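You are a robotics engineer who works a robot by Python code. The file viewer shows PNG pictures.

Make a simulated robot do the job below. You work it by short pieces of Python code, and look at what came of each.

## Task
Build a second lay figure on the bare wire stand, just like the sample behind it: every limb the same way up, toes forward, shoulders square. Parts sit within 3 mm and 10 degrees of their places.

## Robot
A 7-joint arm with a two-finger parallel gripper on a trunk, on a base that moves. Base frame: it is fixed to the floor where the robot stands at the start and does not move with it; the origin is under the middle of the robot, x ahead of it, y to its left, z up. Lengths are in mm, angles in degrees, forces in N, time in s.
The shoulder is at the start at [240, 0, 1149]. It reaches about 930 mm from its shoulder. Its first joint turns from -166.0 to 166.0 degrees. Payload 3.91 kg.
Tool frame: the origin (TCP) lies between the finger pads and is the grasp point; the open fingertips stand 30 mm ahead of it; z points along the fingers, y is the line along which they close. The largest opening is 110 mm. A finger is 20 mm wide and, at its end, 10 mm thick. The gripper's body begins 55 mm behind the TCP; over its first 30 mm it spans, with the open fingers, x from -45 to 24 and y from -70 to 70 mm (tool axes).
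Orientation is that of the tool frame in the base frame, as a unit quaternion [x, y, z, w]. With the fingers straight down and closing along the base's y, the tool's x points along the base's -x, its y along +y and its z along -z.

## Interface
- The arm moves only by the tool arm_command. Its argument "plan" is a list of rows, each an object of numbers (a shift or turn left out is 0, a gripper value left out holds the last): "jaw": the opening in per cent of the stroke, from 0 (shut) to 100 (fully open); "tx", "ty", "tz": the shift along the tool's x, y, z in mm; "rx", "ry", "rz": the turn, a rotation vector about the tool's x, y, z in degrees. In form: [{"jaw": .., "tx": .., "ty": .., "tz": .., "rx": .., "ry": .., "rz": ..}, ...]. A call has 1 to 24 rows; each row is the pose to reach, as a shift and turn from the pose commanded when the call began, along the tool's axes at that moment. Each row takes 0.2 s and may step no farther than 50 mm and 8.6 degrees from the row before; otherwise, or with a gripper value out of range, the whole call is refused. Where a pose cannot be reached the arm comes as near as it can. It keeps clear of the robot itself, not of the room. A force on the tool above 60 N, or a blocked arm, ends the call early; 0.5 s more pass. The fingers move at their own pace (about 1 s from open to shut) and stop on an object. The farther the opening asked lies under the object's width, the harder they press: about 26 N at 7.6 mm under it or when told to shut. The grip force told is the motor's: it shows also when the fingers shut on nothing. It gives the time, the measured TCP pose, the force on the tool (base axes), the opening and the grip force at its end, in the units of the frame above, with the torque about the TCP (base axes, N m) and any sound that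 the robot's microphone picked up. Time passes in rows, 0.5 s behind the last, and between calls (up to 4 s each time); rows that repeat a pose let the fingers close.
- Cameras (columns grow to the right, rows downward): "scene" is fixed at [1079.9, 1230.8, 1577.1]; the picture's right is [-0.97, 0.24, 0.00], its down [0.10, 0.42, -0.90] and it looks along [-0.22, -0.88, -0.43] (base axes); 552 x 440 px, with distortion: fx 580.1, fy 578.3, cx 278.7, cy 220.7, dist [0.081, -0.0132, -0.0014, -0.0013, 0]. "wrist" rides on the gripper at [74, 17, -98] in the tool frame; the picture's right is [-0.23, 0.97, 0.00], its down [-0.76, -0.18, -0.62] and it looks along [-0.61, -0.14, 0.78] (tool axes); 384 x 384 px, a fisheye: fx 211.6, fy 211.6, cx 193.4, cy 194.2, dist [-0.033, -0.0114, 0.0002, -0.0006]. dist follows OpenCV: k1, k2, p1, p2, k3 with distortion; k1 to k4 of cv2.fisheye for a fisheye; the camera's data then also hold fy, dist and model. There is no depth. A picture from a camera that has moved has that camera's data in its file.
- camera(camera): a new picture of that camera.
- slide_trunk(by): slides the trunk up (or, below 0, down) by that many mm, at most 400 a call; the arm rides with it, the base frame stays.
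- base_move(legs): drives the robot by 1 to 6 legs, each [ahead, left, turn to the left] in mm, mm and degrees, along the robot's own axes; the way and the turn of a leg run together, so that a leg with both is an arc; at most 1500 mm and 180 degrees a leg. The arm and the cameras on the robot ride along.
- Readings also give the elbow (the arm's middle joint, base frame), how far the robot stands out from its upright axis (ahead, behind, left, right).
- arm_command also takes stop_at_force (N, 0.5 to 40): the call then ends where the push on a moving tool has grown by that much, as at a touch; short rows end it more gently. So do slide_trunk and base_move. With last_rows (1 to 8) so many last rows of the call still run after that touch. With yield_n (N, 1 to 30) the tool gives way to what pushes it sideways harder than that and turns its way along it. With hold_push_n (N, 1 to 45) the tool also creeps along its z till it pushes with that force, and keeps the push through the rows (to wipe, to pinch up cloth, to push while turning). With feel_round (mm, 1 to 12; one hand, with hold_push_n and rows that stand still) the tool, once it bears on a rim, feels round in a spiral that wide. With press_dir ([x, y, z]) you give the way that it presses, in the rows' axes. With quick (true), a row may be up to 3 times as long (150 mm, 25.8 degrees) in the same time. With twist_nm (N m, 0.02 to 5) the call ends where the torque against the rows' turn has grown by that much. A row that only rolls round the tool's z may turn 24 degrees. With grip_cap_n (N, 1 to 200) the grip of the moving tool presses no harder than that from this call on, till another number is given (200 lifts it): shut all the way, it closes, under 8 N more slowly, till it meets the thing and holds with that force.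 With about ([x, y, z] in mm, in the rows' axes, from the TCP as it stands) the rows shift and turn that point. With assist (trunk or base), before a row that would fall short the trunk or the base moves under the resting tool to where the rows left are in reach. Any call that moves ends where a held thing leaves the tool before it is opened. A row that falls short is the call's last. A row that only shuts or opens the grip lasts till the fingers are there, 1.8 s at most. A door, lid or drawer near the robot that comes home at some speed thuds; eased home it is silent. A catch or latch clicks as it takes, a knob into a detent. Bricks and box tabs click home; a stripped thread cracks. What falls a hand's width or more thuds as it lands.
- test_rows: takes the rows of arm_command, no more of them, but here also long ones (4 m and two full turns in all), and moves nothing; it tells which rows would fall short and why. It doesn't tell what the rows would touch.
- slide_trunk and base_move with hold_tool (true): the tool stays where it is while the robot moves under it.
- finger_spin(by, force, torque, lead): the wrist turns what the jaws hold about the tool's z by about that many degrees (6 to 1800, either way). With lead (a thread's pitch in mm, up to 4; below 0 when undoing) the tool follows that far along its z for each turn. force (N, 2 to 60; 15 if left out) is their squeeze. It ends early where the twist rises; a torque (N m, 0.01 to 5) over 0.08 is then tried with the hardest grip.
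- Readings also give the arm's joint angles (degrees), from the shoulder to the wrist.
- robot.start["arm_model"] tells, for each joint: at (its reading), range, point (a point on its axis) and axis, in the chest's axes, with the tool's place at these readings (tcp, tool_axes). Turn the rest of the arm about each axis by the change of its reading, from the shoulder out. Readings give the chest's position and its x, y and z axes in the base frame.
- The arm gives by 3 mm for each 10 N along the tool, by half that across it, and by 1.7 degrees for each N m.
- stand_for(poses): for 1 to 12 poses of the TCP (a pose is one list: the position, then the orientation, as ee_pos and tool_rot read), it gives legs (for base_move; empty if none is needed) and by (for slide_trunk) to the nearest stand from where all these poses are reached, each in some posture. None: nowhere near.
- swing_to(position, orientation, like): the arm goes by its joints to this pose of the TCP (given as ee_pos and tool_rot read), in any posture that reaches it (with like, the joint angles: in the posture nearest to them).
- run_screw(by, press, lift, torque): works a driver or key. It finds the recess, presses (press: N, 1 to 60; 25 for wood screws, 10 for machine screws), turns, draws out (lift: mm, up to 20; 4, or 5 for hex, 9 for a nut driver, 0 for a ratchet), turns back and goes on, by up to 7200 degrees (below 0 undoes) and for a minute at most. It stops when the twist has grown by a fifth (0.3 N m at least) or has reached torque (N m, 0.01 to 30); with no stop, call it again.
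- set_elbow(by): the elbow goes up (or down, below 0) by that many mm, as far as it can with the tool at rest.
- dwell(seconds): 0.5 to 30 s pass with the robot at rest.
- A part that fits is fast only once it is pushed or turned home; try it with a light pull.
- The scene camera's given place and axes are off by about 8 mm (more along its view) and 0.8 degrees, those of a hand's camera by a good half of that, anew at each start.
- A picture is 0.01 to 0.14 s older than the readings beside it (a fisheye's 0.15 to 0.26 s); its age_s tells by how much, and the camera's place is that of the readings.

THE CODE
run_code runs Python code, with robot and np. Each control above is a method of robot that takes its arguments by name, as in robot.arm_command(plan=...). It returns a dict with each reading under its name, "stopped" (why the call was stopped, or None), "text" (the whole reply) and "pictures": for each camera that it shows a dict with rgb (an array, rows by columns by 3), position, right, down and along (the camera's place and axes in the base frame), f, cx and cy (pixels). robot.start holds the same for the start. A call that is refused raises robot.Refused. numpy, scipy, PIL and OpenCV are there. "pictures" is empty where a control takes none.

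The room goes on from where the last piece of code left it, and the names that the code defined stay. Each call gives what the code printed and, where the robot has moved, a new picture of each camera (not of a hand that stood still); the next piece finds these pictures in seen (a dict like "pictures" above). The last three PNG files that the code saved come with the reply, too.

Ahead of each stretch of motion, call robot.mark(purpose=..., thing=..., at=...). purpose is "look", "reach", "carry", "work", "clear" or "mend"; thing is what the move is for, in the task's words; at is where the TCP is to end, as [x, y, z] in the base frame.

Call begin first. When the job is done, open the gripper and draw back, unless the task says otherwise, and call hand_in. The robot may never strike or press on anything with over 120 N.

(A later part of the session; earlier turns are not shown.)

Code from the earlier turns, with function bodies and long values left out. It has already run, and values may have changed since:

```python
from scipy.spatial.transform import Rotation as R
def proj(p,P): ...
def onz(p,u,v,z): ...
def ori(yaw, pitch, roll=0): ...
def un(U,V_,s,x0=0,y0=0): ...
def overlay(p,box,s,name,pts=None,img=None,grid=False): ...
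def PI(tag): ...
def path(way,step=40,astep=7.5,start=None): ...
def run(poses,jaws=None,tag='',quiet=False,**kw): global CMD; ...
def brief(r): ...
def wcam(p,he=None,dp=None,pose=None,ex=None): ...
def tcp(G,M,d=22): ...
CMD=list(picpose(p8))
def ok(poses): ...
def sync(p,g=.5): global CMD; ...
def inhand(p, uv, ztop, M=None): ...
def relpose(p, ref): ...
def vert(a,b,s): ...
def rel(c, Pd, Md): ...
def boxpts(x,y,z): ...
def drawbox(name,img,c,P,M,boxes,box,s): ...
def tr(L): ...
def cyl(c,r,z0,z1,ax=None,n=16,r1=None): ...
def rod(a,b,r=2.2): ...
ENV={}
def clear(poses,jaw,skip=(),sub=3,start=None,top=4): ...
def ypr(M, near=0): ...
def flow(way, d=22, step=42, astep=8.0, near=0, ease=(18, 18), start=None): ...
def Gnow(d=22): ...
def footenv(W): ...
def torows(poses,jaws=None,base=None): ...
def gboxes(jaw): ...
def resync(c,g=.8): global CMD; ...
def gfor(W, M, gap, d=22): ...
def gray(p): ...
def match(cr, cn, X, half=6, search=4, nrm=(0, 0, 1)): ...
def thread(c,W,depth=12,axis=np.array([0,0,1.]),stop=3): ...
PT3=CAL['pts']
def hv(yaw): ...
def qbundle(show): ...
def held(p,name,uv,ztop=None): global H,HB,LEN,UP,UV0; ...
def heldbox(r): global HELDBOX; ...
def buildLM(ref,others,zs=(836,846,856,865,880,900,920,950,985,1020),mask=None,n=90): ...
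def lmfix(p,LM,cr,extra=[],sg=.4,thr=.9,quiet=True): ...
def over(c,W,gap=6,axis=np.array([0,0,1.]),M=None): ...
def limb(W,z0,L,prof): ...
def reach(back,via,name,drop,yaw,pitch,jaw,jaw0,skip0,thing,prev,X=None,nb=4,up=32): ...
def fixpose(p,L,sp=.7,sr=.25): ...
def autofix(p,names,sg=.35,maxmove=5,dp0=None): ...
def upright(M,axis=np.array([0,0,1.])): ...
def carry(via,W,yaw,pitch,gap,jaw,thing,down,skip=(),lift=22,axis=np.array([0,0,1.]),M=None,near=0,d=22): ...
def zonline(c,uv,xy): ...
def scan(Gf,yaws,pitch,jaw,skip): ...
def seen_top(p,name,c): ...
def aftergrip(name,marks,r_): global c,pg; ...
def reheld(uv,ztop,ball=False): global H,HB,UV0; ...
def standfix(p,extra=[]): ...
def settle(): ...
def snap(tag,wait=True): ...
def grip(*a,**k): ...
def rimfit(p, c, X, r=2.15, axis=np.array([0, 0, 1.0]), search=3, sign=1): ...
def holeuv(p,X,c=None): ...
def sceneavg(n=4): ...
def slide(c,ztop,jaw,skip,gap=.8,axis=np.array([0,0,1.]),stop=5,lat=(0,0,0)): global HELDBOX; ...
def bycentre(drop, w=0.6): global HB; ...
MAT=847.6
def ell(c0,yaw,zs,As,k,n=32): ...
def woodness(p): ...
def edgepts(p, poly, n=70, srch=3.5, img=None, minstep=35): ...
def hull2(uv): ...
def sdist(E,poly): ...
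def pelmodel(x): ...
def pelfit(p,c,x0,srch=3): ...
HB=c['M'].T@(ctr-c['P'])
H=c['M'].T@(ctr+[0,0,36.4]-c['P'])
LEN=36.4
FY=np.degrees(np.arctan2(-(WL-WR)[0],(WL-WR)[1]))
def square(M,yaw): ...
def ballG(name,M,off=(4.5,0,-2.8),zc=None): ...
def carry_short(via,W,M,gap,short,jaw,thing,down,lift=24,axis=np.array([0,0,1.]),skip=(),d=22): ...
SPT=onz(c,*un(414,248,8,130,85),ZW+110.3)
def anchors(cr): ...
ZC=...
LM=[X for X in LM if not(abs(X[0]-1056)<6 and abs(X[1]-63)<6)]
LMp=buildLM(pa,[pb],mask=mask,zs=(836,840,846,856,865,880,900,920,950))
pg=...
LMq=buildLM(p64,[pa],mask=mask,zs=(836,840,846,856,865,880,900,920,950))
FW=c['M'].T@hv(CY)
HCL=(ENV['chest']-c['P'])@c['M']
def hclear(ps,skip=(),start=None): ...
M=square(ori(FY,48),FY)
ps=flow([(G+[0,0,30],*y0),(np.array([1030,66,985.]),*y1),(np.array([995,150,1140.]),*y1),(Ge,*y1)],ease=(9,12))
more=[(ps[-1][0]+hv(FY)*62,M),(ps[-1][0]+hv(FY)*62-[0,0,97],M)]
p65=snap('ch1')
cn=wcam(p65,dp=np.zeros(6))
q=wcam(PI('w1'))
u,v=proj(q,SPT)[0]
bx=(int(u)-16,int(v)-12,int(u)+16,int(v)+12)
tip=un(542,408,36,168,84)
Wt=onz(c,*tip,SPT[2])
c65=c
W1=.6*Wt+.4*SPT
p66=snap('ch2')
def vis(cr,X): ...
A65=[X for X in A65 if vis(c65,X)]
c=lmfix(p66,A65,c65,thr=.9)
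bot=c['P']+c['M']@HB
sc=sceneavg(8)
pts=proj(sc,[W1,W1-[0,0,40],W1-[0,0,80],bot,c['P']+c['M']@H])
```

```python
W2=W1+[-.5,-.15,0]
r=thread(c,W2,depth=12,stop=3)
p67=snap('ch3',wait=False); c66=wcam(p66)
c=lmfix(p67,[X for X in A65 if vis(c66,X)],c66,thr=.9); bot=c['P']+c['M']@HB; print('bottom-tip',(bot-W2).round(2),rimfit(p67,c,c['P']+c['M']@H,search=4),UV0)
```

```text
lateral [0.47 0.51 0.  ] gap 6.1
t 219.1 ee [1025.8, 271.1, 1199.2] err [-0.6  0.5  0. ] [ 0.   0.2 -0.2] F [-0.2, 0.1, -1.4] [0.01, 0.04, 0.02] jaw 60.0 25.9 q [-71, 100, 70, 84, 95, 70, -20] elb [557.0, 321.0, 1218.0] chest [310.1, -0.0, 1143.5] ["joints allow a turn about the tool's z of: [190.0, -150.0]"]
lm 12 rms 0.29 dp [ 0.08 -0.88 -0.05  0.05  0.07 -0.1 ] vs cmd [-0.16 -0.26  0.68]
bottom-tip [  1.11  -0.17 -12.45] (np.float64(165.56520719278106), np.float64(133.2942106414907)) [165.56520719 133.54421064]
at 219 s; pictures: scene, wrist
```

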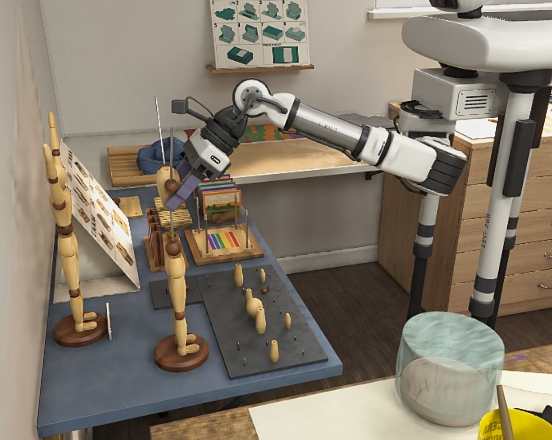

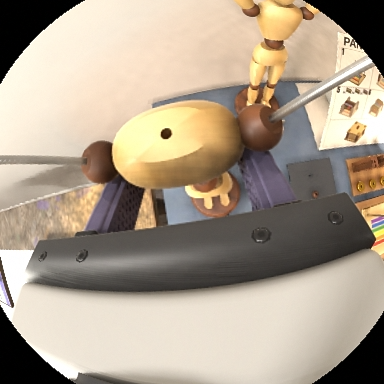

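```python
print(bot.round(2))
r=slide(c,ZC,60,skip=('spine',),gap=.6,stop=5,lat=(-1.2,-.2,0))
p68=snap('ch4',wait=False); c67=wcam(p67)
c=standfix(p68); bot=c['P']+c['M']@HB; f=c['M']@FW; print('bottom',bot.round(2),ZC,'yaw',np.degrees(np.arctan2(f[1],f[0])).round(2),rimfit(p68,c,c['P']+c['M']@H,search=4),UV0)
sc=sceneavg(4); overlay(sc,(130,140,230,290),7,'c.png')
```

```text
[1039.85  271.68 1167.75]
clear [('waistB', (19.6, 'fL', 0.95)), ('pelvis', (29.6, 'fR', 0.95)), ('wL', (51.7, 'fR', 0.95)), ('wR', (51.7, 'fL', 0.95))]
t 222.6 ee [1024.2, 269.8, 1127.7] err [-1.  -0.6  1.4] [ 0.   0.2 -0.2] F [-0.8, 0.3, -0.5] [-0.02, 0.01, 0.01] jaw 60.0 25.8 q [-74, 95, 75, 90, 101, 65, -22] elb [546.0, 333.0, 1185.0] chest [310.1, -0.0, 1143.5] ["joints allow a turn about the tool's z of: [190.0, -180.0]"]
lm 11 rms 0.31 dp [-0.35  0.21  0.39  0.02 -0.02 -0.01] vs cmd [-1.38 -0.52  2.22]
bottom [1037.49  271.22 1096.47] 1094.3000000000002 yaw 3.4 (np.float64(165.81520719278103), np.float64(133.41921064149062)) [165.56520719 133.54421064]
at 223 s; pictures: scene, wrist, c.png
```

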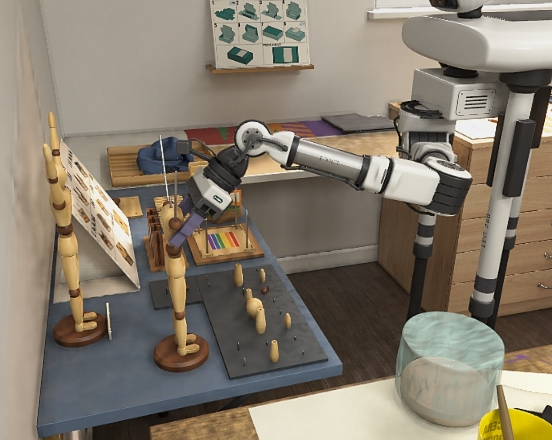

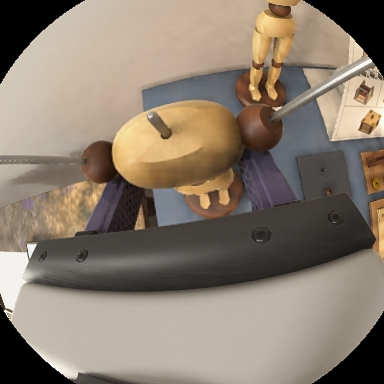

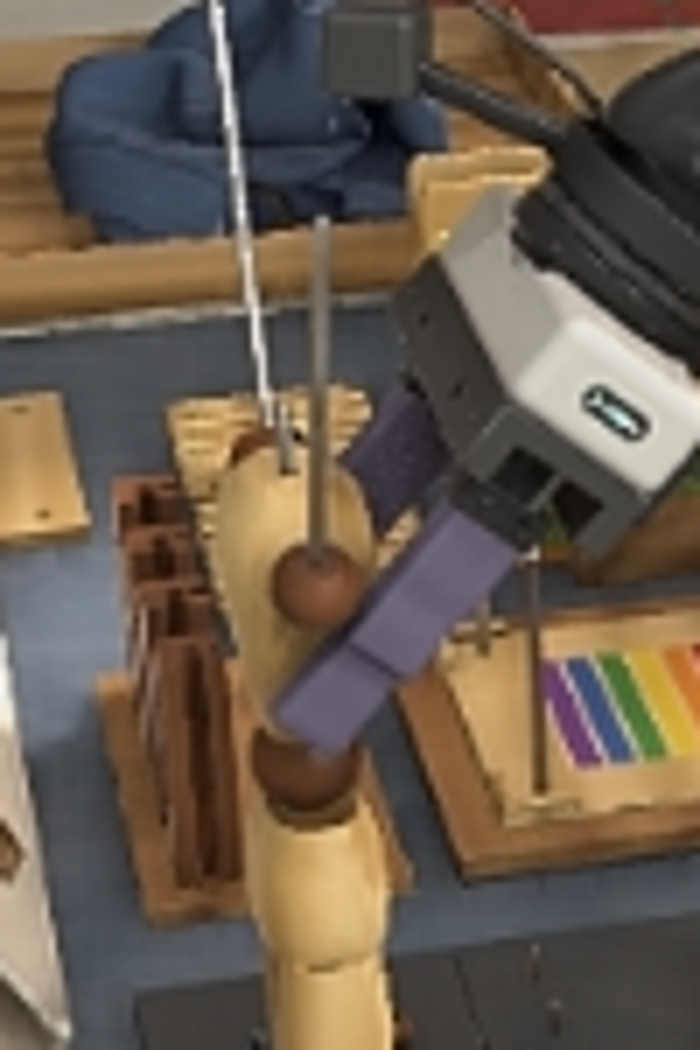

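```python
robot.mark(purpose='carry',thing='chest',at=(CMD[0]-[0,0,2.4]).tolist())
r=run(path([(CMD[0]+[.3,0,-2.6],CMD[1],1.3)]),stop_at_force=2.5)
p69=snap('ch5',wait=False); c=standfix(p69); bot=c['P']+c['M']@HB; f=c['M']@FW; CYAW=np.degrees(np.arctan2(f[1],f[0])); print('bottom',bot.round(2),ZC,'yaw',CYAW.round(2),rimfit(p69,c,c['P']+c['M']@H,search=4),UV0)
ENV['chest']=c['P']+HCL@c['M'].T; CH1=dict(P=c['P'].copy(),M=c['M'].copy())
for nm in('uarmB','uarmA'):
    print(nm); scan(lambda M_:PT3[nm]+[0,0,-24],[-50,-40,-30,-15,0,15,30,45],56,34,(nm,))
```

```text
STOPPED clock: 223.7
ee_pos: [1023.9, 269.7, 1127.7]
tool_rot: [0.932, 0.029, 0.361, -0.011]
wrist_force: [-0.2, 0.8, -0.4]
moment: [0.03, 0.01, -0.01]
grip_width: 60.0
finger_force: 25.2
joint angles: [-73.5, 94.6, 74.8, 89.9, 100.8, 65.4, -22.6]
elbow: [544.1, 334.6, 1184.3]
joints allow a turn about the tool's z of: [190.0, -180.0]
trunk travel left (down, up): [-659.0, 23.0]
robot x, y, heading: [171.4, -1.3, -0.1]
stands out: [883.0, 340.0, 392.0, 340.0]
chest position: [310.0, -0.0, 1143.5]
chest axes: [[1.0, 0.0, 0.0001], [0.0, 1.0, 0.0], [-0.0001, 0.0, 1.0]]
stopped in row 3: the force on the tool changed by as much as was asked; the commanded pose now lies on the row's line, as far along as the tool got
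lm 12 rms 0.35 dp [-0.1   0.12  0.03  0.07 -0.03  0.01] vs cmd [-0.13 -0.02  0.49]
bottom [1037.46  271.08 1096.11] 1094.3000000000002 yaw 3.41 (np.float64(165.94020719278092), np.float64(133.1692106414901)) [165.56520719 133.54421064]
uarmB
-50 clear [('head', (9.0, 'fL', 0.67)), ('handB', (14.8, 'gL', 0.67)), ('pins', (33.8, 'fR', 0.67))]
-40 clear [('head', (4.7, 'fL', 0.67)), ('handB', (17.9, 'gL', 0.67)), ('pins', (30.2, 'fR', 0.67))]
-30 clear [('head', (2.6, 'fL', 0.67)), ('handB', (22.6, 'gL', 0.67)), ('pins', (27.2, 'fR', 0.67))]
-15 clear [('head', (1.2, 'fL', 0.67)), ('pins', (23.8, 'fR', 0.67)), ('handB', (28.4, 'gL', 0.67))]
0 clear [('head', (3.0, 'fL', 0.67)), ('pins', (23.2, 'fR', 0.67)), ('handB', (32.9, 'gL', 0.67))]
15 clear [('head', (-0.6, 'gL', 0.67)), ('pins', (25.3, 'fR', 0.67)), ('handB', (30.4, 'gR', 0.67))]
30 clear [('head', (-1.5, 'gL', 0.67)), ('handB', (25.9, 'gR', 0.67)), ('pins', (27.1, 'fR', 0.67))]
45 clear [('head', (-1.9, 'gL', 0.67)), ('handB', (19.2, 'gR', 0.67)), ('pins', (29.2, 'fR', 0.67))]
uarmA
-50 clear [('handA', (13.4, 'gL', 0.67)), ('pins', (33.4, 'fR', 0.67)), ('farmA', (39.0, 'rail', 0.67))]
-40 clear [('handA', (16.6, 'gL', 0.67)), ('pins', (29.9, 'fR', 0.67)), ('farmA', (39.8, 'rail', 0.67))]
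-30 clear [('handA', (21.4, 'gL', 0.67)), ('pins', (26.9, 'fR', 0.67)), ('farmA', (45.4, 'rail', 0.67))]
-15 clear [('pins', (23.5, 'fR', 0.67)), ('handA', (27.0, 'gL', 0.67)), ('elbA', (43.8, 'gR', 0.67))]
0 clear [('pins', (23.0, 'fR', 0.67)), ('handA', (31.5, 'gL', 0.67)), ('elbA', (37.9, 'gR', 0.67))]
15 clear [('pins', (25.2, 'fR', 0.67)), ('handA', (29.2, 'gR', 0.67)), ('elbA', (35.6, 'gR', 0.67))]
30 clear [('handA', (24.8, 'gR', 0.67)), ('pins', (27.0, 'fR', 0.67)), ('elbA', (37.5, 'gR', 0.67))]
45 clear [('handA', (18.1, 'gR', 0.67)), ('pins', (29.2, 'fR', 0.67)), ('elbA', (39.7, 'fR', 0.67))]
at 224 s; pictures: scene, wrist
```

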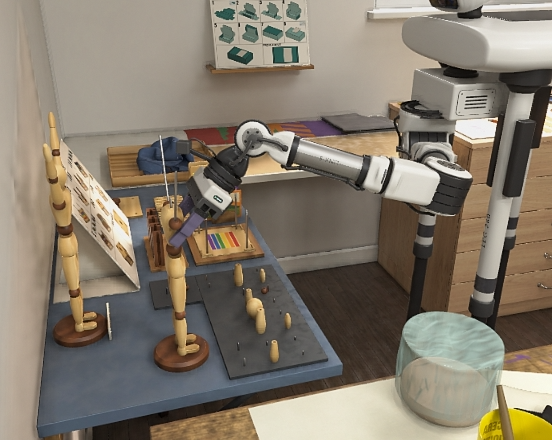

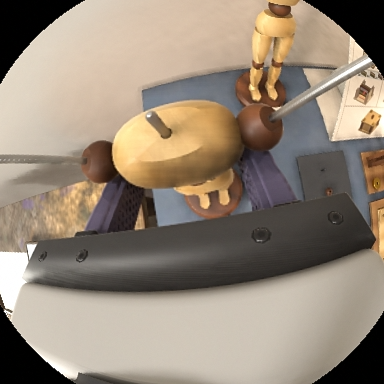

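```python
CT=c['P']+c['M']@H; print(CT.round(2))
def wire(s,yaw=None,T=None,ang=28.,L=124.6):
    yaw=CYAW if yaw is None else yaw; T=CT if T is None else T
    l=hv(yaw+90)*s; a=l*np.sin(np.radians(ang))+np.array([0,0,np.cos(np.radians(ang))]); root=T+l*44.4-[0,0,5.4]
    return root,a,root+a*L
def tiltM(s,yaw,pitch,ang=28.): return R.from_rotvec(-s*np.radians(ang)*hv(CYAW)).as_matrix()@ori(yaw,pitch)
ENV['chest']=ENV['chest'][ENV['chest'][:,2]<CT[2]+1]
ENV['aL']=rod(wire(1)[0],wire(1)[2]); ENV['aR']=rod(wire(-1)[0],wire(-1)[2])
pts=[wire(s)[0]+wire(s)[1]*t for s in(1,-1) for t in(0,20,40,60,80,124.6)]
overlay(p69,(0,0,384,260),3.5,'a.png',proj(c,pts))
sc=sceneavg(8); overlay(sc,(140,125,210,250),9,'c.png',proj(sc,pts+[CT]))
for s in(1,-1):
    root,a,tip=wire(s); print(s,root.round(1),tip.round(1))
    for yw in(-30,-15,3,20,35):
        M_=tiltM(s,yw,56); G1=tip+a*40; G2=root+a*30
        t=robot.test_rows(plan=torows([(tcp(G1-hv(3)*40,M_),M_),(tcp(G1,M_),M_),(tcp(G2,M_),M_)]))['text']
        print(yw,np.round(ypr(M_)),t[:150],end=' '); clear([(tcp(G2,M_),M_)],32,skip=(),start=(tcp(G1,M_),M_),top=3)
```

```text
[1037.19  270.89 1162.91]
1 [1034.5  315.2 1157.5] [1031.1  373.6 1267.5]
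-30 [-51.  36. -29.] would fall short: row 1, 2, 3 (row 1: the arm is stretched; short by 41.0 mm and 7.0 degrees; another posture of the arm reaches the last pose; with a clear [('aL', (13.9, 'gL', 0.67)), ('chest', (17.7, 'fR', 0.67)), ('spine', (35.0, 'fL', 0.67))]
-15 [-42.  40. -36.] would fall short: row 1, 2, 3 (row 1: the arm is stretched; short by 23.0 mm and 3.0 degrees; another posture of the arm reaches the last pose; with a clear [('aL', (13.9, 'gR', 0.67)), ('chest', (17.8, 'fR', 0.67)), ('spine', (32.3, 'fL', 0.67))]
3 [-32.  47. -43.] would fall short: row 1, 2 (row 1: the arm is stretched; short by 3.0 mm and 0.0 degrees; another posture of the arm reaches the last pose; with assis clear [('aL', (13.8, 'fL', 0.0)), ('chest', (18.1, 'fR', 0.67)), ('spine', (28.7, 'fL', 0.67))]
20 [-21.  54. -50.] would fall short: row 2 (row 2: the arm is stretched; short by 31.0 mm and 0.0 degrees; another posture of the arm reaches the last pose; with assist  clear [('aL', (13.9, 'fL', 0.0)), ('chest', (18.2, 'fR', 0.67)), ('spine', (28.2, 'fL', 0.67))]
35 [-12.  60. -54.] would fall short: row 2 (row 2: the arm is stretched; short by 34.0 mm and 0.0 degrees; another posture of the arm reaches the last pose; with assist  clear [('aL', (13.8, 'fL', 0.0)), ('chest', (18.3, 'fR', 0.67)), ('spine', (30.9, 'fL', 0.67))]
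-1 [1039.8  226.6 1157.5] [1043.3  168.2 1267.5]
-30 [18. 61. 55.] every row is in reach clear [('aR', (13.9, 'gL', 0.67)), ('chest', (18.1, 'fL', 0.67)), ('spine', (31.9, 'fR', 0.67))]
-15 [27. 55. 50.] every row is in reach clear [('aR', (13.9, 'gR', 0.67)), ('chest', (18.3, 'fL', 0.67)), ('spine', (28.9, 'fR', 0.67))]
3 [38. 47. 44.] every row is in reach clear [('aR', (13.8, 'fL', 0.0)), ('chest', (18.6, 'fL', 0.67)), ('spine', (29.0, 'fR', 0.67))]
20 [48. 41. 37.] every row is in reach clear [('aR', (13.9, 'fL', 0.0)), ('chest', (18.5, 'fR', 0.67)), ('spine', (32.3, 'fR', 0.67))]
35 [57. 36. 30.] every row is in reach clear [('aR', (13.8, 'fL', 0.0)), ('chest', (18.3, 'fR', 0.67)), ('spine', (35.0, 'fR', 0.67))]
at 224 s; pictures: scene, wrist, a.png, c.png
```

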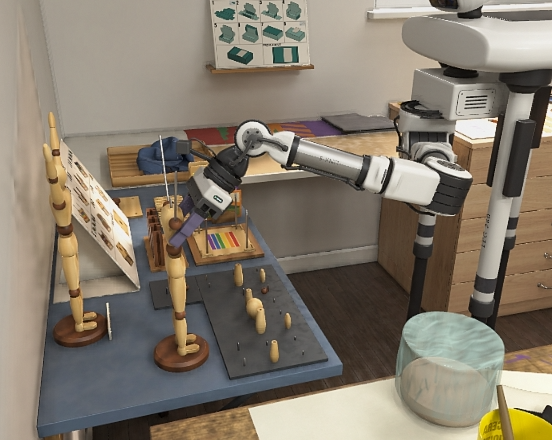

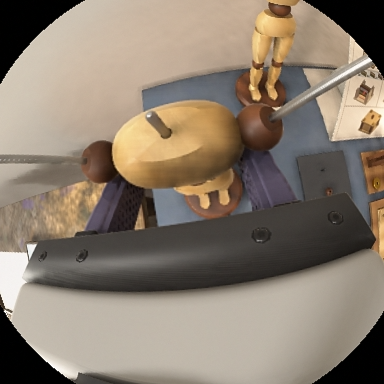

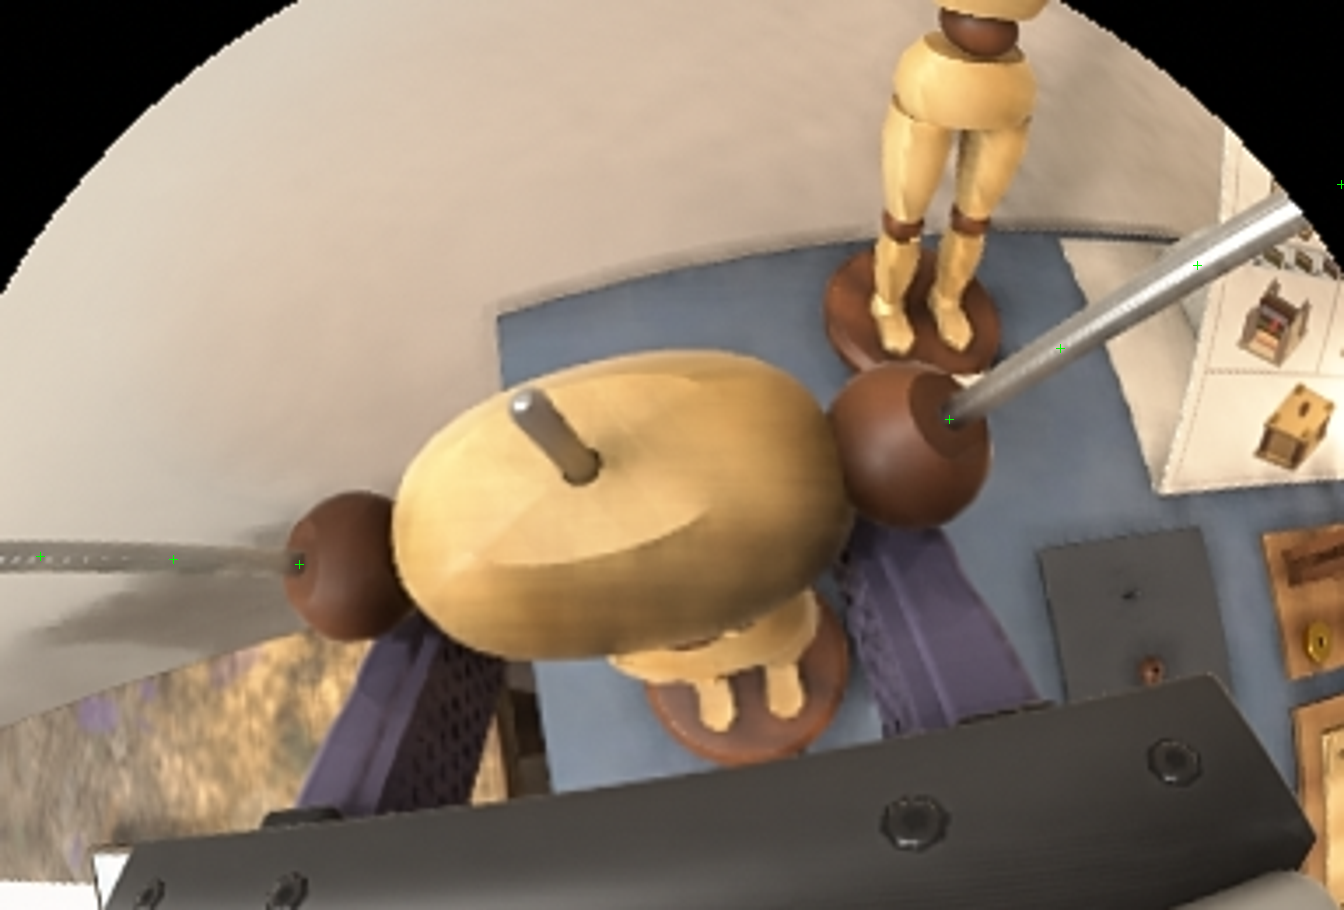

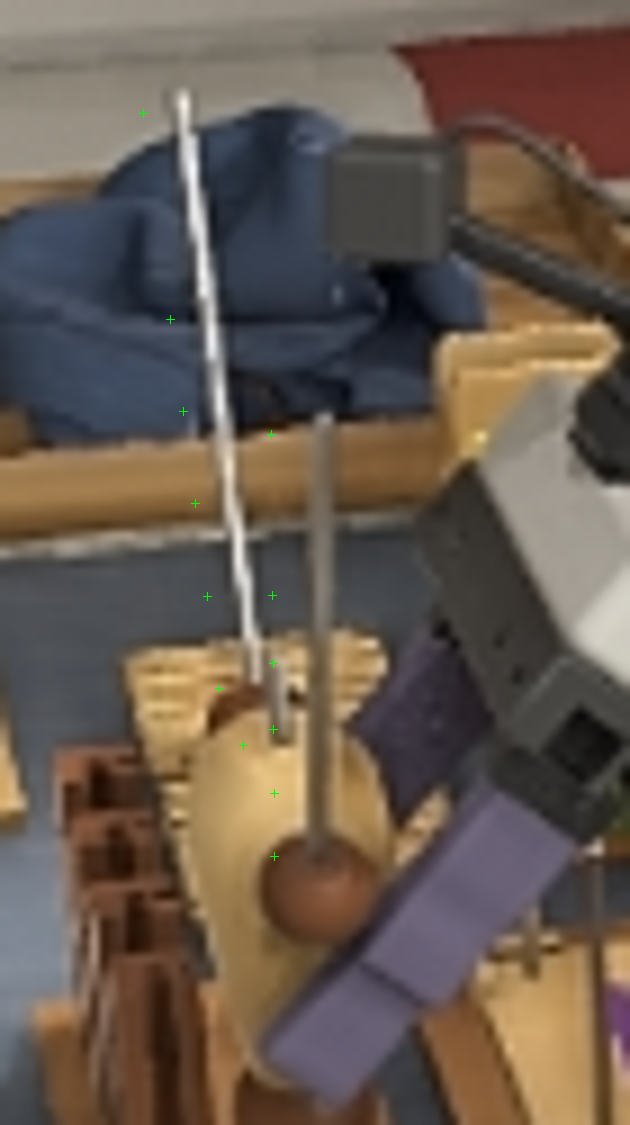

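```python
import re
root,a,tip=wire(1)
for pit in(40,45,50,56):
    for yw in(3,15,30,45,60):
        M_=tiltM(1,yw,pit); G1=tip+a*42; G2=root+a*30
        ps_=flow([(np.array([930,330,1200.]),*ypr(M_)),(G1-hv(3)*40,*ypr(M_)),(G1,*ypr(M_))])+[(tcp(G2,M_),M_)]
        t=robot.test_rows(plan=torows(ps_ if len(ps_)<=24 else [ps_[int(round(i))] for i in np.linspace(0,len(ps_)-1,24)]))['text']
        print(pit,yw,np.round(ypr(M_)),len(ps_),t[:260].replace('\n',' '))
```

```text
40 3 [-18.  34. -35.] 11 every row is in reach
40 15 [ -9.  40. -37.] 11 every row is in reach
40 30 [  3.  47. -38.] 12 every row is in reach
40 45 [ 18.  54. -36.] 13 every row is in reach
40 60 [ 35.  60. -31.] 14 every row is in reach
45 3 [-22.  38. -37.] 11 every row is in reach
45 15 [-13.  44. -40.] 11 every row is in reach
45 30 [ -1.  51. -41.] 12 every row is in reach
45 45 [ 12.  58. -41.] 13 every row is in reach
45 60 [ 29.  64. -37.] 14 would fall short: row 13 (row 13: the arm is stretched; short by 12.0 mm and 0.0 degrees; another posture of the arm reaches the last pose; with assist the robot looks for a place from which the rows are in reach)
50 3 [-26.  42. -39.] 11 would fall short: row 10 (row 10: the arm is stretched; short by 12.0 mm and 0.0 degrees; another posture of the arm reaches the last pose; with assist the robot looks for a place from which the rows are in reach)
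50 15 [-18.  47. -43.] 11 every row is in reach
50 30 [ -7.  54. -46.] 12 every row is in reach
50 45 [  5.  61. -47.] 13 would fall short: row 12 (row 12: the arm is stretched; short by 12.0 mm and 0.0 degrees; another posture of the arm reaches the last pose; with assist the robot looks for a place from which the rows are in reach)
50 60 [ 21.  68. -44.] 14 would fall short: row 12, 13 (row 12: the arm is stretched; short by 9.0 mm and 0.0 degrees; another posture of the arm reaches the last pose; with assist the robot looks for a place from which the rows are in reach)
56 3 [-32.  47. -43.] 11 would fall short: row 9, 10 (row 9: the arm is stretched; short by 20.0 mm and 0.0 degrees; another posture of the arm reaches the last pose; with assist the robot looks for a place from which the rows are in reach)
56 15 [-24.  52. -48.] 11 would fall short: row 9, 10 (row 9: the arm is stretched; short by 11.0 mm and 0.0 degrees; another posture of the arm reaches the last pose; with assist the robot looks for a place from which the rows are in reach)
56 30 [-15.  58. -53.] 12 would fall short: row 10, 11 (row 10: the arm is stretched; short by 10.0 mm and 0.0 degrees; another posture of the arm reaches the last pose; with assist the robot looks for a place from which the rows are in reach)
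56 45 [ -5.  65. -56.] 13 would fall short: row 11, 12 (row 11: the arm is stretched; short by 17.0 mm and 0.0 degrees; another posture of the arm reaches the last pose; with assist the robot looks for a place from which the rows are in reach)
56 60 [  8.  72. -57.] 15 would fall short: row 13, 14, 15 (row 13: the arm is stretched; short by 34.0 mm and 0.0 degrees; another posture of the arm reaches the last pose; with assist the robot looks for a place from which the rows are in reach)
at 224 s; pictures: scene, wrist
```

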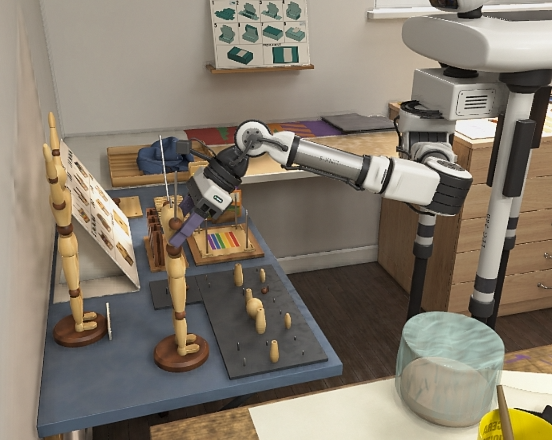

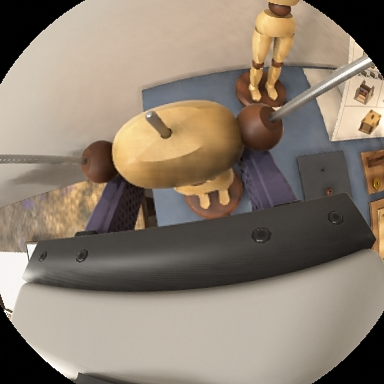

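```python
sc=robot.camera(camera='scene')['pictures']['scene']; sc={k:(np.array(v) if k in('position','right','down','along','dist') else v) for k,v in sc.items()}; print({k:v for k,v in sc.items() if k!='rgb'})
sv=sceneavg(8); overlay(sv,(140,125,210,250),9,'c.png',proj(sv,pts+[CT]))
def tst(ps_): 
    t=robot.test_rows(plan=torows(ps_ if len(ps_)<=24 else [ps_[int(round(i))] for i in np.linspace(0,len(ps_)-1,24)]))['text']
    m=re.search(r'\((row.*?)(; another|; with|\))',t); return 'ok' if t.startswith('every') else (m.group(1) if m else t[:120])
for pit in(42,45,48):
    for yw in(15,25,35):
        M_=tiltM(1,yw,pit); out=[]
        for ex in(15,30,45):
            G1=tip+a*42+ex*np.array([.65,.6,.45]); out.append(tst(flow([(np.array([930,330,1200.]),*ypr(M_)),(G1-hv(3)*40,*ypr(M_)),(G1,*ypr(M_))]))[:48])
        print(pit,yw,out)
for nm,dr in(('uarmB',24),('elbB',6),('farmB',18),('handB',14)):
    for yw in(-45,-20,3,25):
        M_=ori(yw,45); G_=PT3[nm]-[0,0,dr]
        print(nm,yw,tst(flow([(np.array([980,265,1110.]),3,48),(G_+[0,0,60],yw,45),(G_,yw,45)])),end=' '); clear([(tcp(G_,M_),M_)],32,skip=(nm,),start=(tcp(G_+[0,0,30],M_),M_),top=2)
```

```text
{'position': array([1079.9, 1230.8, 1577.1]), 'right': array([-0.9696,  0.2446,  0.    ]), 'down': array([ 0.1047,  0.4151, -0.9037]), 'along': array([-0.221 , -0.8763, -0.4281]), 'f': 580.1, 'cx': 278.7, 'cy': 220.7, 'fy': 578.3, 'dist': array([ 0.081 , -0.0132, -0.0014, -0.0013,  0.    ]), 'model': 'radial', 'age_s': 0.055}
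42 15 ['ok', 'ok', 'row 11: the arm is stretched; short by 20.0 mm a']
42 25 ['ok', 'ok', 'row 11: the arm is stretched; short by 18.0 mm a']
42 35 ['ok', 'ok', 'row 12: the arm is stretched; short by 22.0 mm a']
45 15 ['ok', 'row 11: the arm is stretched; short by 16.0 mm a', 'row 10: the arm is stretched; short by 13.0 mm a']
45 25 ['ok', 'row 11: the arm is stretched; short by 13.0 mm a', 'row 10: the arm is stretched; short by 10.0 mm a']
45 35 ['ok', 'row 12: the arm is stretched; short by 17.0 mm a', 'row 11: the arm is stretched; short by 14.0 mm a']
48 15 ['row 10: the arm is stretched; short by 11.0 mm a', 'row 10: the arm is stretched; short by 11.0 mm a', 'row 10: the arm is stretched; short by 29.0 mm a']
48 25 ['row 11: the arm is stretched; short by 9.0 mm an', 'row 10: the arm is stretched; short by 7.0 mm an', 'row 10: the arm is stretched; short by 24.0 mm a']
48 35 ['row 11: the arm is stretched; short by 12.0 mm a', 'row 11: the arm is stretched; short by 10.0 mm a', 'row 11: the arm is stretched; short by 28.0 mm a']
uarmB -45 ok clear [('head', (6.8, 'fL', 0.67)), ('handB', (12.8, 'gL', 0.67))]
uarmB -20 ok clear [('head', (1.6, 'fL', 0.67)), ('handB', (20.9, 'gL', 0.67))]
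uarmB 3 ok clear [('head', (3.8, 'gL', 0.67)), ('pins', (24.1, 'fR', 0.67))]
uarmB 25 ok clear [('head', (-3.2, 'gL', 0.67)), ('handB', (21.6, 'gR', 0.67))]
elbB -45 ok clear [('pins', (26.7, 'motor', 0.67)), ('uarmA', (30.2, 'rail', 0.67))]
elbB -20 ok clear [('uarmA', (12.5, 'wrist', 0.67)), ('pins', (30.6, 'motor', 0.67))]
elbB 3 ok clear [('uarmA', (5.0, 'motor', 0.67)), ('pins', (40.7, 'rail', 0.67))]
elbB 25 ok clear [('uarmA', (17.0, 'wrist', 0.67)), ('pins', (62.5, 'rail', 0.67))]
farmB -45 ok clear [('pins', (29.0, 'gL', 0.67)), ('uarmB', (63.9, 'fL', 0.67))]
farmB -20 ok clear [('pins', (24.6, 'fL', 0.67)), ('uarmB', (60.6, 'fL', 0.67))]
farmB 3 ok clear [('pins', (22.1, 'fL', 0.67)), ('handB', (52.4, 'rail', 0.67))]
farmB 25 ok clear [('pins', (22.7, 'gL', 0.67)), ('handB', (37.5, 'rail', 0.67))]
handB -45 ok clear [('pins', (19.1, 'gR', 0.67)), ('uarmB', (22.7, 'fR', 0.67))]
handB -20 ok clear [('pins', (15.4, 'gR', 0.67)), ('uarmB', (31.7, 'fR', 0.67))]
handB 3 ok clear [('pins', (22.0, 'fL', 0.67)), ('head', (33.7, 'fL', 0.33))]
handB 25 ok clear [('pins', (15.7, 'gL', 0.67)), ('head', (30.1, 'fL', 0.33))]
at 224 s; pictures: scene, wrist, c.png
```

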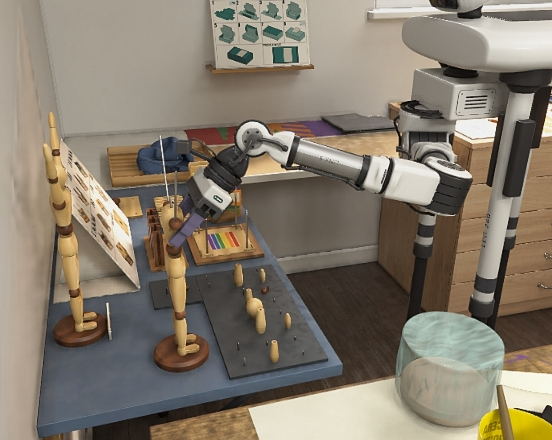

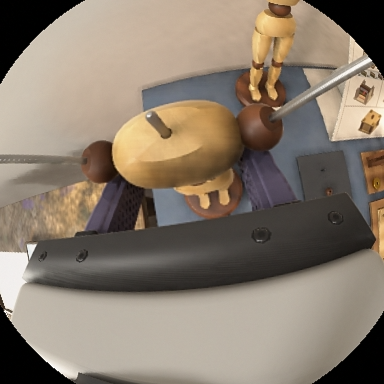

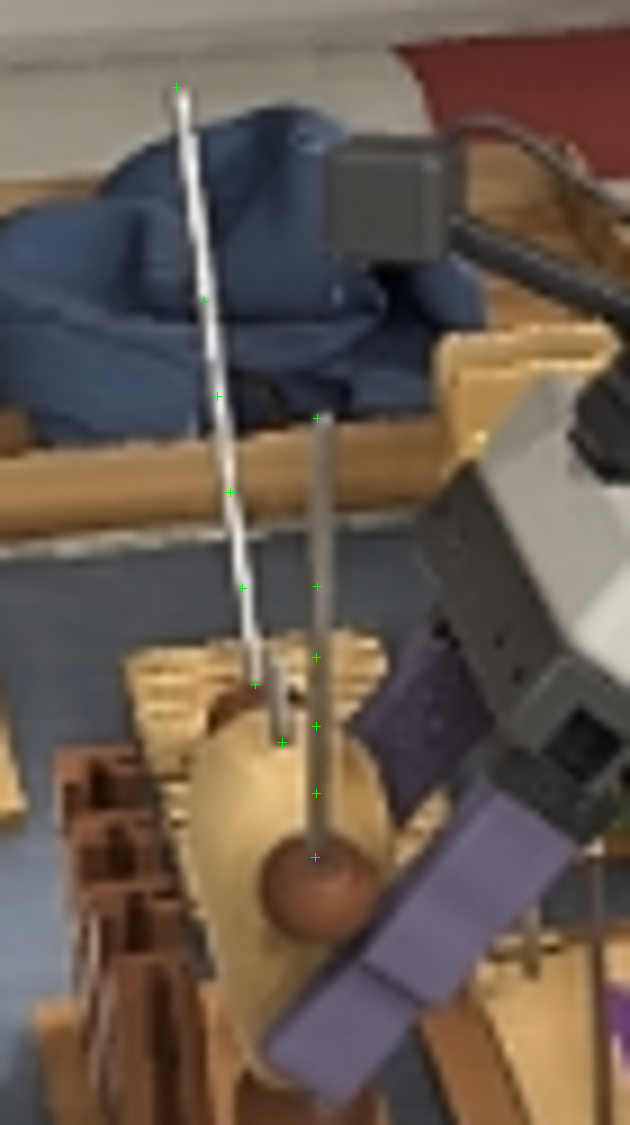

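```python
X=ENV['uarmA']; print([(round(z,0),round(np.linalg.norm(X[np.abs(X[:,2]-z)<2.5][:,:2]-PT3['uarmA'][:2],axis=1).max(),1)) for z in np.arange(849,902,6.)])
HELDBOX={}; ENV['spine']=rod(CT,CT+[0,0,17.5])
G=Gnow(); y0=ypr(CMD[1])
p70=reach([(G-hv(FY)*30,*y0),(G-hv(FY)*62+[0,-4,-2],*y0)],[(np.array([915,140,1010.]),3,50)],'uarmA',28,3,50,36,69,('chest',),'upper arm','chest',up=36)
```

```text
[(np.float64(849.0), np.float64(9.0)), (np.float64(855.0), np.float64(10.3)), (np.float64(861.0), np.float64(11.0)), (np.float64(867.0), np.float64(10.8)), (np.float64(873.0), np.float64(10.5)), (np.float64(879.0), np.float64(10.0)), (np.float64(885.0), np.float64(9.5)), (np.float64(891.0), np.float64(8.3)), (np.float64(897.0), np.float64(7.7))]
clear [('aR', (21.2, 'gL', 0.0)), ('aL', (21.5, 'gR', 0.0)), ('waistB', (24.5, 'fR', 0.0)), ('pelvis', (33.0, 'fR', 0.0))]
clear [('uarmA', (7.1, 'fL', 0.96)), ('pins', (20.9, 'fR', 0.96)), ('handA', (27.8, 'gL', 0.96)), ('elbA', (32.7, 'gR', 0.96))]
t 227.2 ee [859.6, 40.5, 925.2] err [ 0.1  0.2 -0.3] [-0.1 -0.4 -0.1] F [-0.4, -1.0, -0.1] [-0.01, 0.02, 0.0] jaw 36.1 0.2 q [-76, 80, 98, 138, 140, 75, -70] elb [529.0, 337.0, 1080.0] chest [310.1, -0.0, 1143.5] ["joints allow a turn about the tool's z of: [280.0, -150.0]"]
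at 228 s; pictures: scene, wrist, a.png
```

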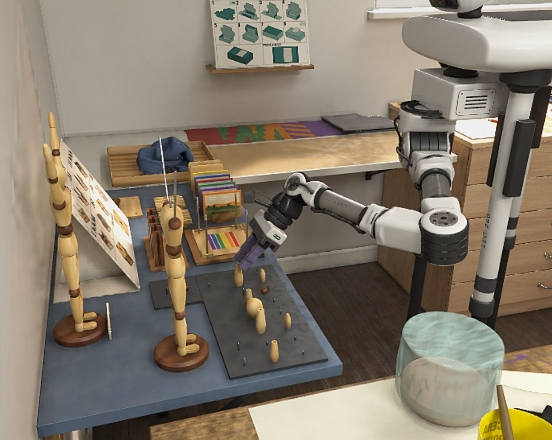

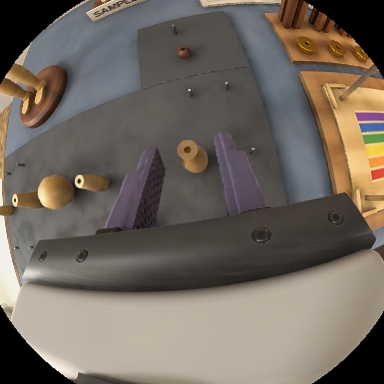

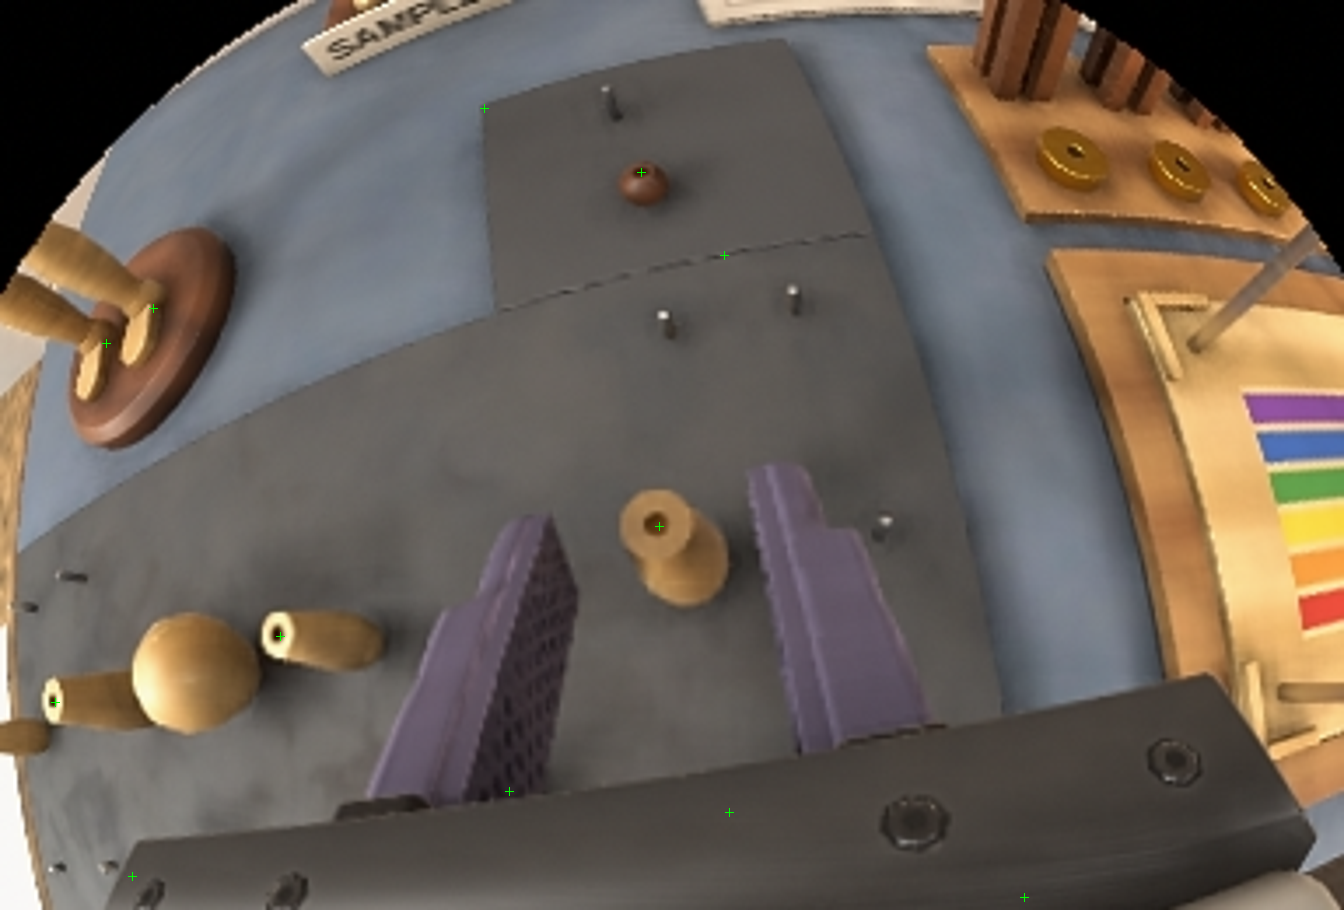

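```python
sv=sceneavg(10); overlay(sv,(25,100,215,300),5.5,'b.png',proj(sv,pts+[CT]))
for k in('spine_b','spine_t','wLt','wRt'): PT3.pop(k,None)
c=autofix(p70,['uarmA','farmA','elbB','uarmB']); seen_top(p70,'uarmA',c)
overlay(p70,(160,125,230,185),14,'a.png',proj(c,[PT3['uarmA'],np.r_[PT3['uarmA'][:2],MAT]]))
```

```text
dp [-0.42 -0.72 -0.63 -0.02 -0.04  0.09] res [[0.14, 0.0], [0.07, 0.2], [-0.21, -0.04], [0.02, -0.2]]
uarmA seen [0.01 0.08 0.  ]
at 228 s; pictures: b.png, a.png
```

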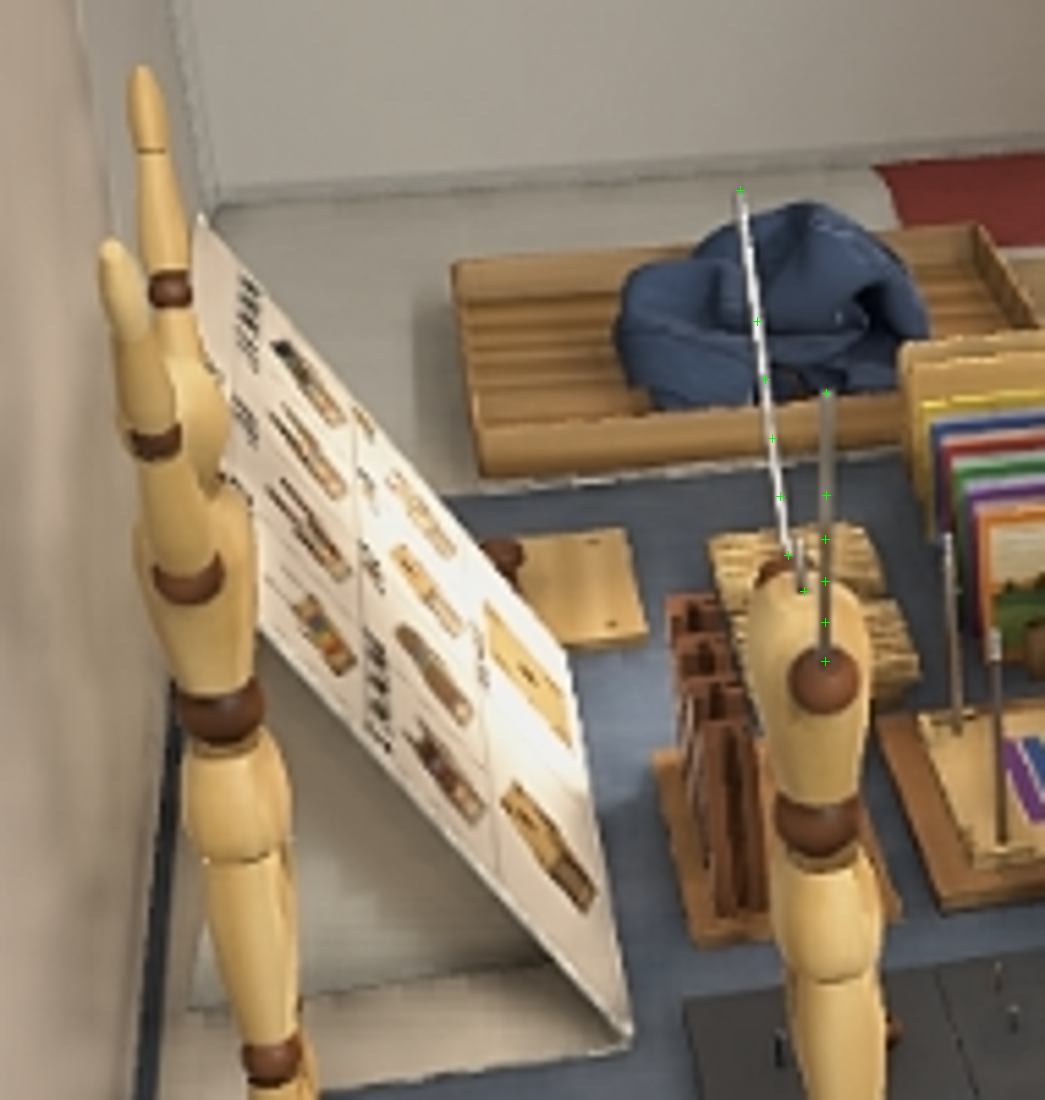

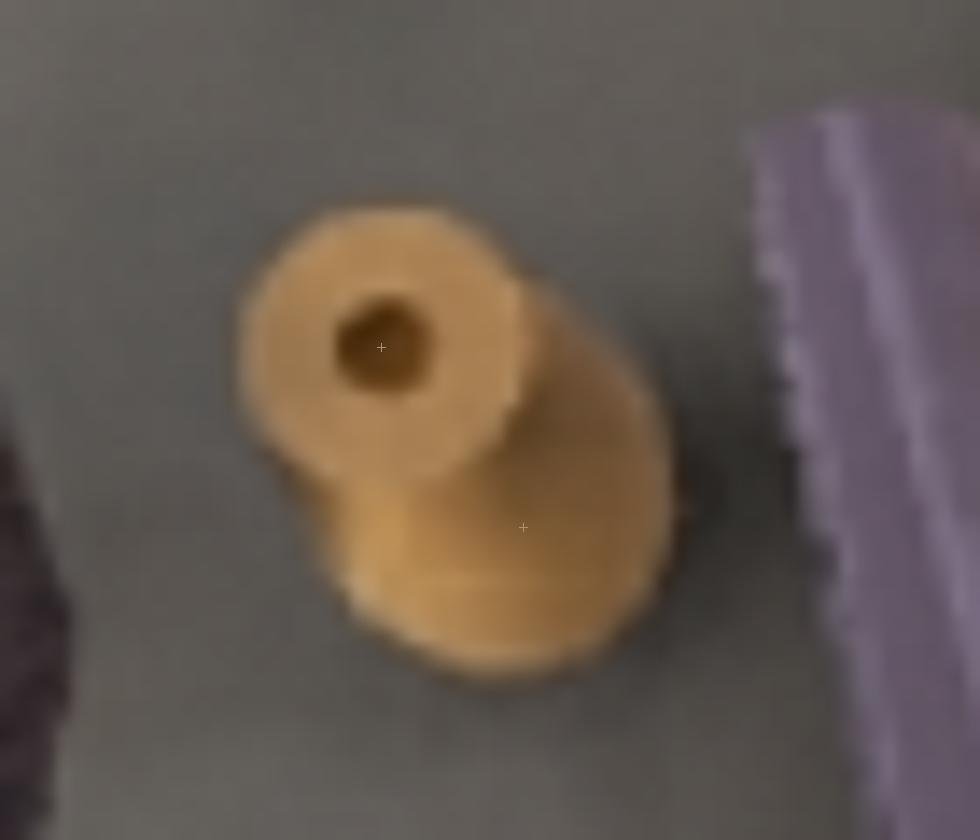

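```python
Gp=PT3['uarmA']+[0,0,-30]
r=grip(c,Gp,3,50)
aftergrip('uarmA',['farmA','elbB','uarmB'],10)
c_=lmfix(pg,[X for X in LM+LMq+LMp if vis(wcam(p70),X) or True],wcam(p70),extra=[(PT3[k],holeuv(pg,PT3[k]),.35) for k in('farmA','elbB','uarmB')],thr=.92)
```

```text
t 229.7 ee [868.2, 42.0, 888.5] err [ 1.5  0.8 -0.2] [ 0.1 -0.2 -0.1] F [0.1, 0.3, 0.3] [-0.02, 0.01, -0.04] jaw 20.1 26.4 q [-75, 79, 103, 135, 144, 73, -70] elb [535.0, 332.0, 1066.0] chest [310.3, -0.3, 1142.6] ['mean force: [0.05, 0.14, 0.07]', "joints allow a turn about the tool's z of: [290.0, -150.0]"]
skip uarmB
dp [-0.98 -0.4  -0.65 -0.05  0.01  0.07] res [[0.06, 0.06], [-0.0, 0.0]]
top moved [0.15 0.5  0.  ]
top [18.69 -0.58 -1.35] bottom [-15.22  -0.18  39.47] len 53.1
resync [ 1.55 -0.4  -1.01] [-0.03 -0.12 -0.04]
lowest corner [878.8  41.4 859.3]
lm 11 rms 0.32 dp [-0.98 -0.58 -0.67  0.04  0.04  0.08] vs cmd [ 0.31 -0.26 -0.22]
at 230 s; pictures: scene, wrist, a.png
```

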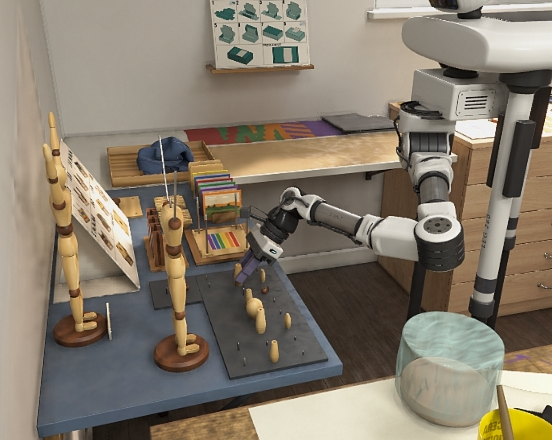

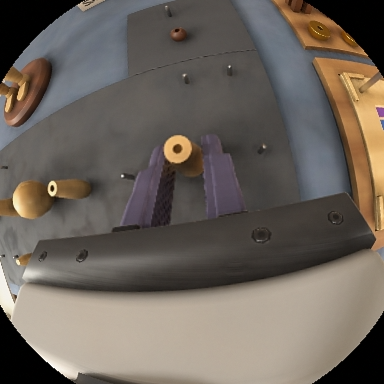

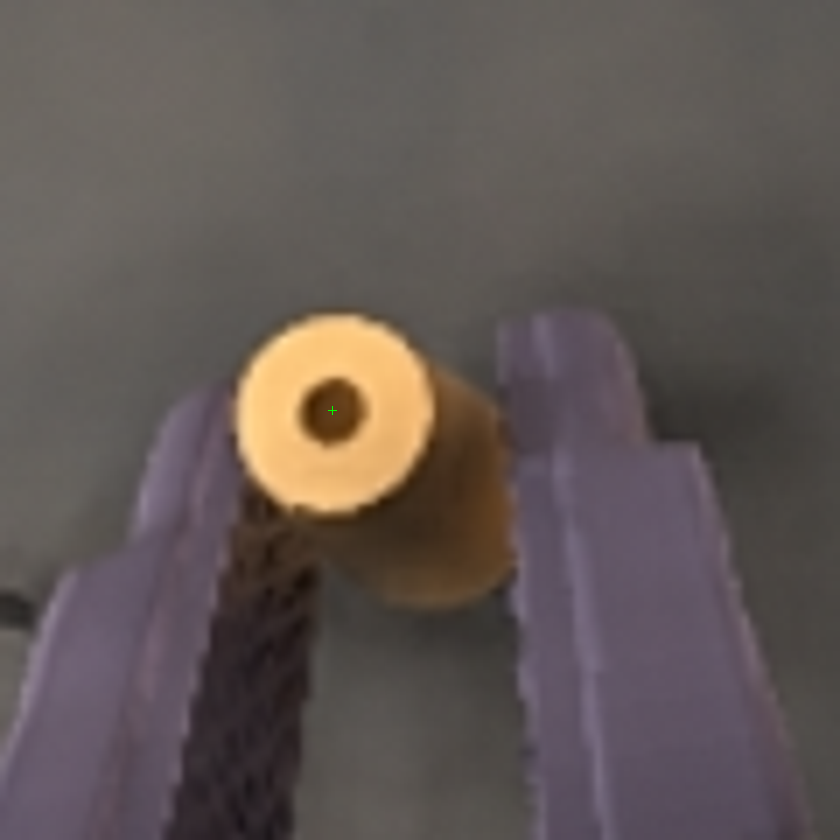

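```python
bycentre(36)
def carry_arm(via,W,a,M,gap,short,jaw,thing,down,lift=26,sd=None,skip=(),d=22):
    sd=hv(CYAW) if sd is None else sd
    G=Gnow(d); y0=np.array(ypr(CMD[1])); y1=np.array(ypr(M)); Ge=W+a*gap-M@HB+M[:,2]*d-sd*short
    ps=flow([(G+[0,0,lift],*y0)]+[(np.array(v,float),*(y0+(y1-y0)*f)) for v,f in via]+[(Ge,*y1)],ease=(9,12),d=d)
    more=[(ps[-1][0]+sd*short,M),(ps[-1][0]+sd*short-a*down,M)]; print(len(ps),'rows',y1.round(1))
    if clear(ps,jaw,skip=skip)>0 and tst(ps+more)=='ok':
        robot.mark(purpose='carry',thing=thing,at=more[-1][0].tolist()); run(ps); return True
    print(tst(ps+more)); return False
rootR,aR,tipR=wire(-1); M=upright(tiltM(-1,3,50),aR)
if carry_arm([((915,70,1020),.25),((975,130,1220),.8)],tipR,aR,M,8,34,20,'upper arm',132):
    p71=snap('uR1'); cn=wcam(p71,dp=np.zeros(6)); overlay(p71,(0,0,384,260),3.5,'a.png',proj(cn,[tipR,tipR-aR*40,rootR,CT,wire(1)[0],wire(1)[2]]))
    print(rimfit(p71,cn,cn['P']+cn['M']@H,axis=aR,search=4),UV0)
```

```text
lower end y: pin -0.18 pads -0.39
14 rows [32.8 42.8 40.2]
clear [('aR', (24.3, 'held0', 0.98)), ('handA', (26.9, 'gL', 0.0)), ('pins', (29.1, 'fR', 0.0)), ('elbA', (38.4, 'gR', 0.0))]
t 233.0 ee [996.7, 145.3, 1311.1] err [-0.6  2.9  1.3] [-0.3 -0.2  0.1] F [0.2, 0.1, -0.5] [-0.01, 0.02, 0.01] jaw 20.1 25.6 q [-58, 112, 64, 91, 111, 96, -24] elb [610.0, 262.0, 1294.0] chest [310.2, -0.4, 1144.8] ["joints allow a turn about the tool's z of: [190.0, -160.0]"]
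(np.float64(176.69628903232322), np.float64(148.24721895969301)) [177.07128903 148.24721896]
at 233 s; pictures: scene, wrist, a.png
```

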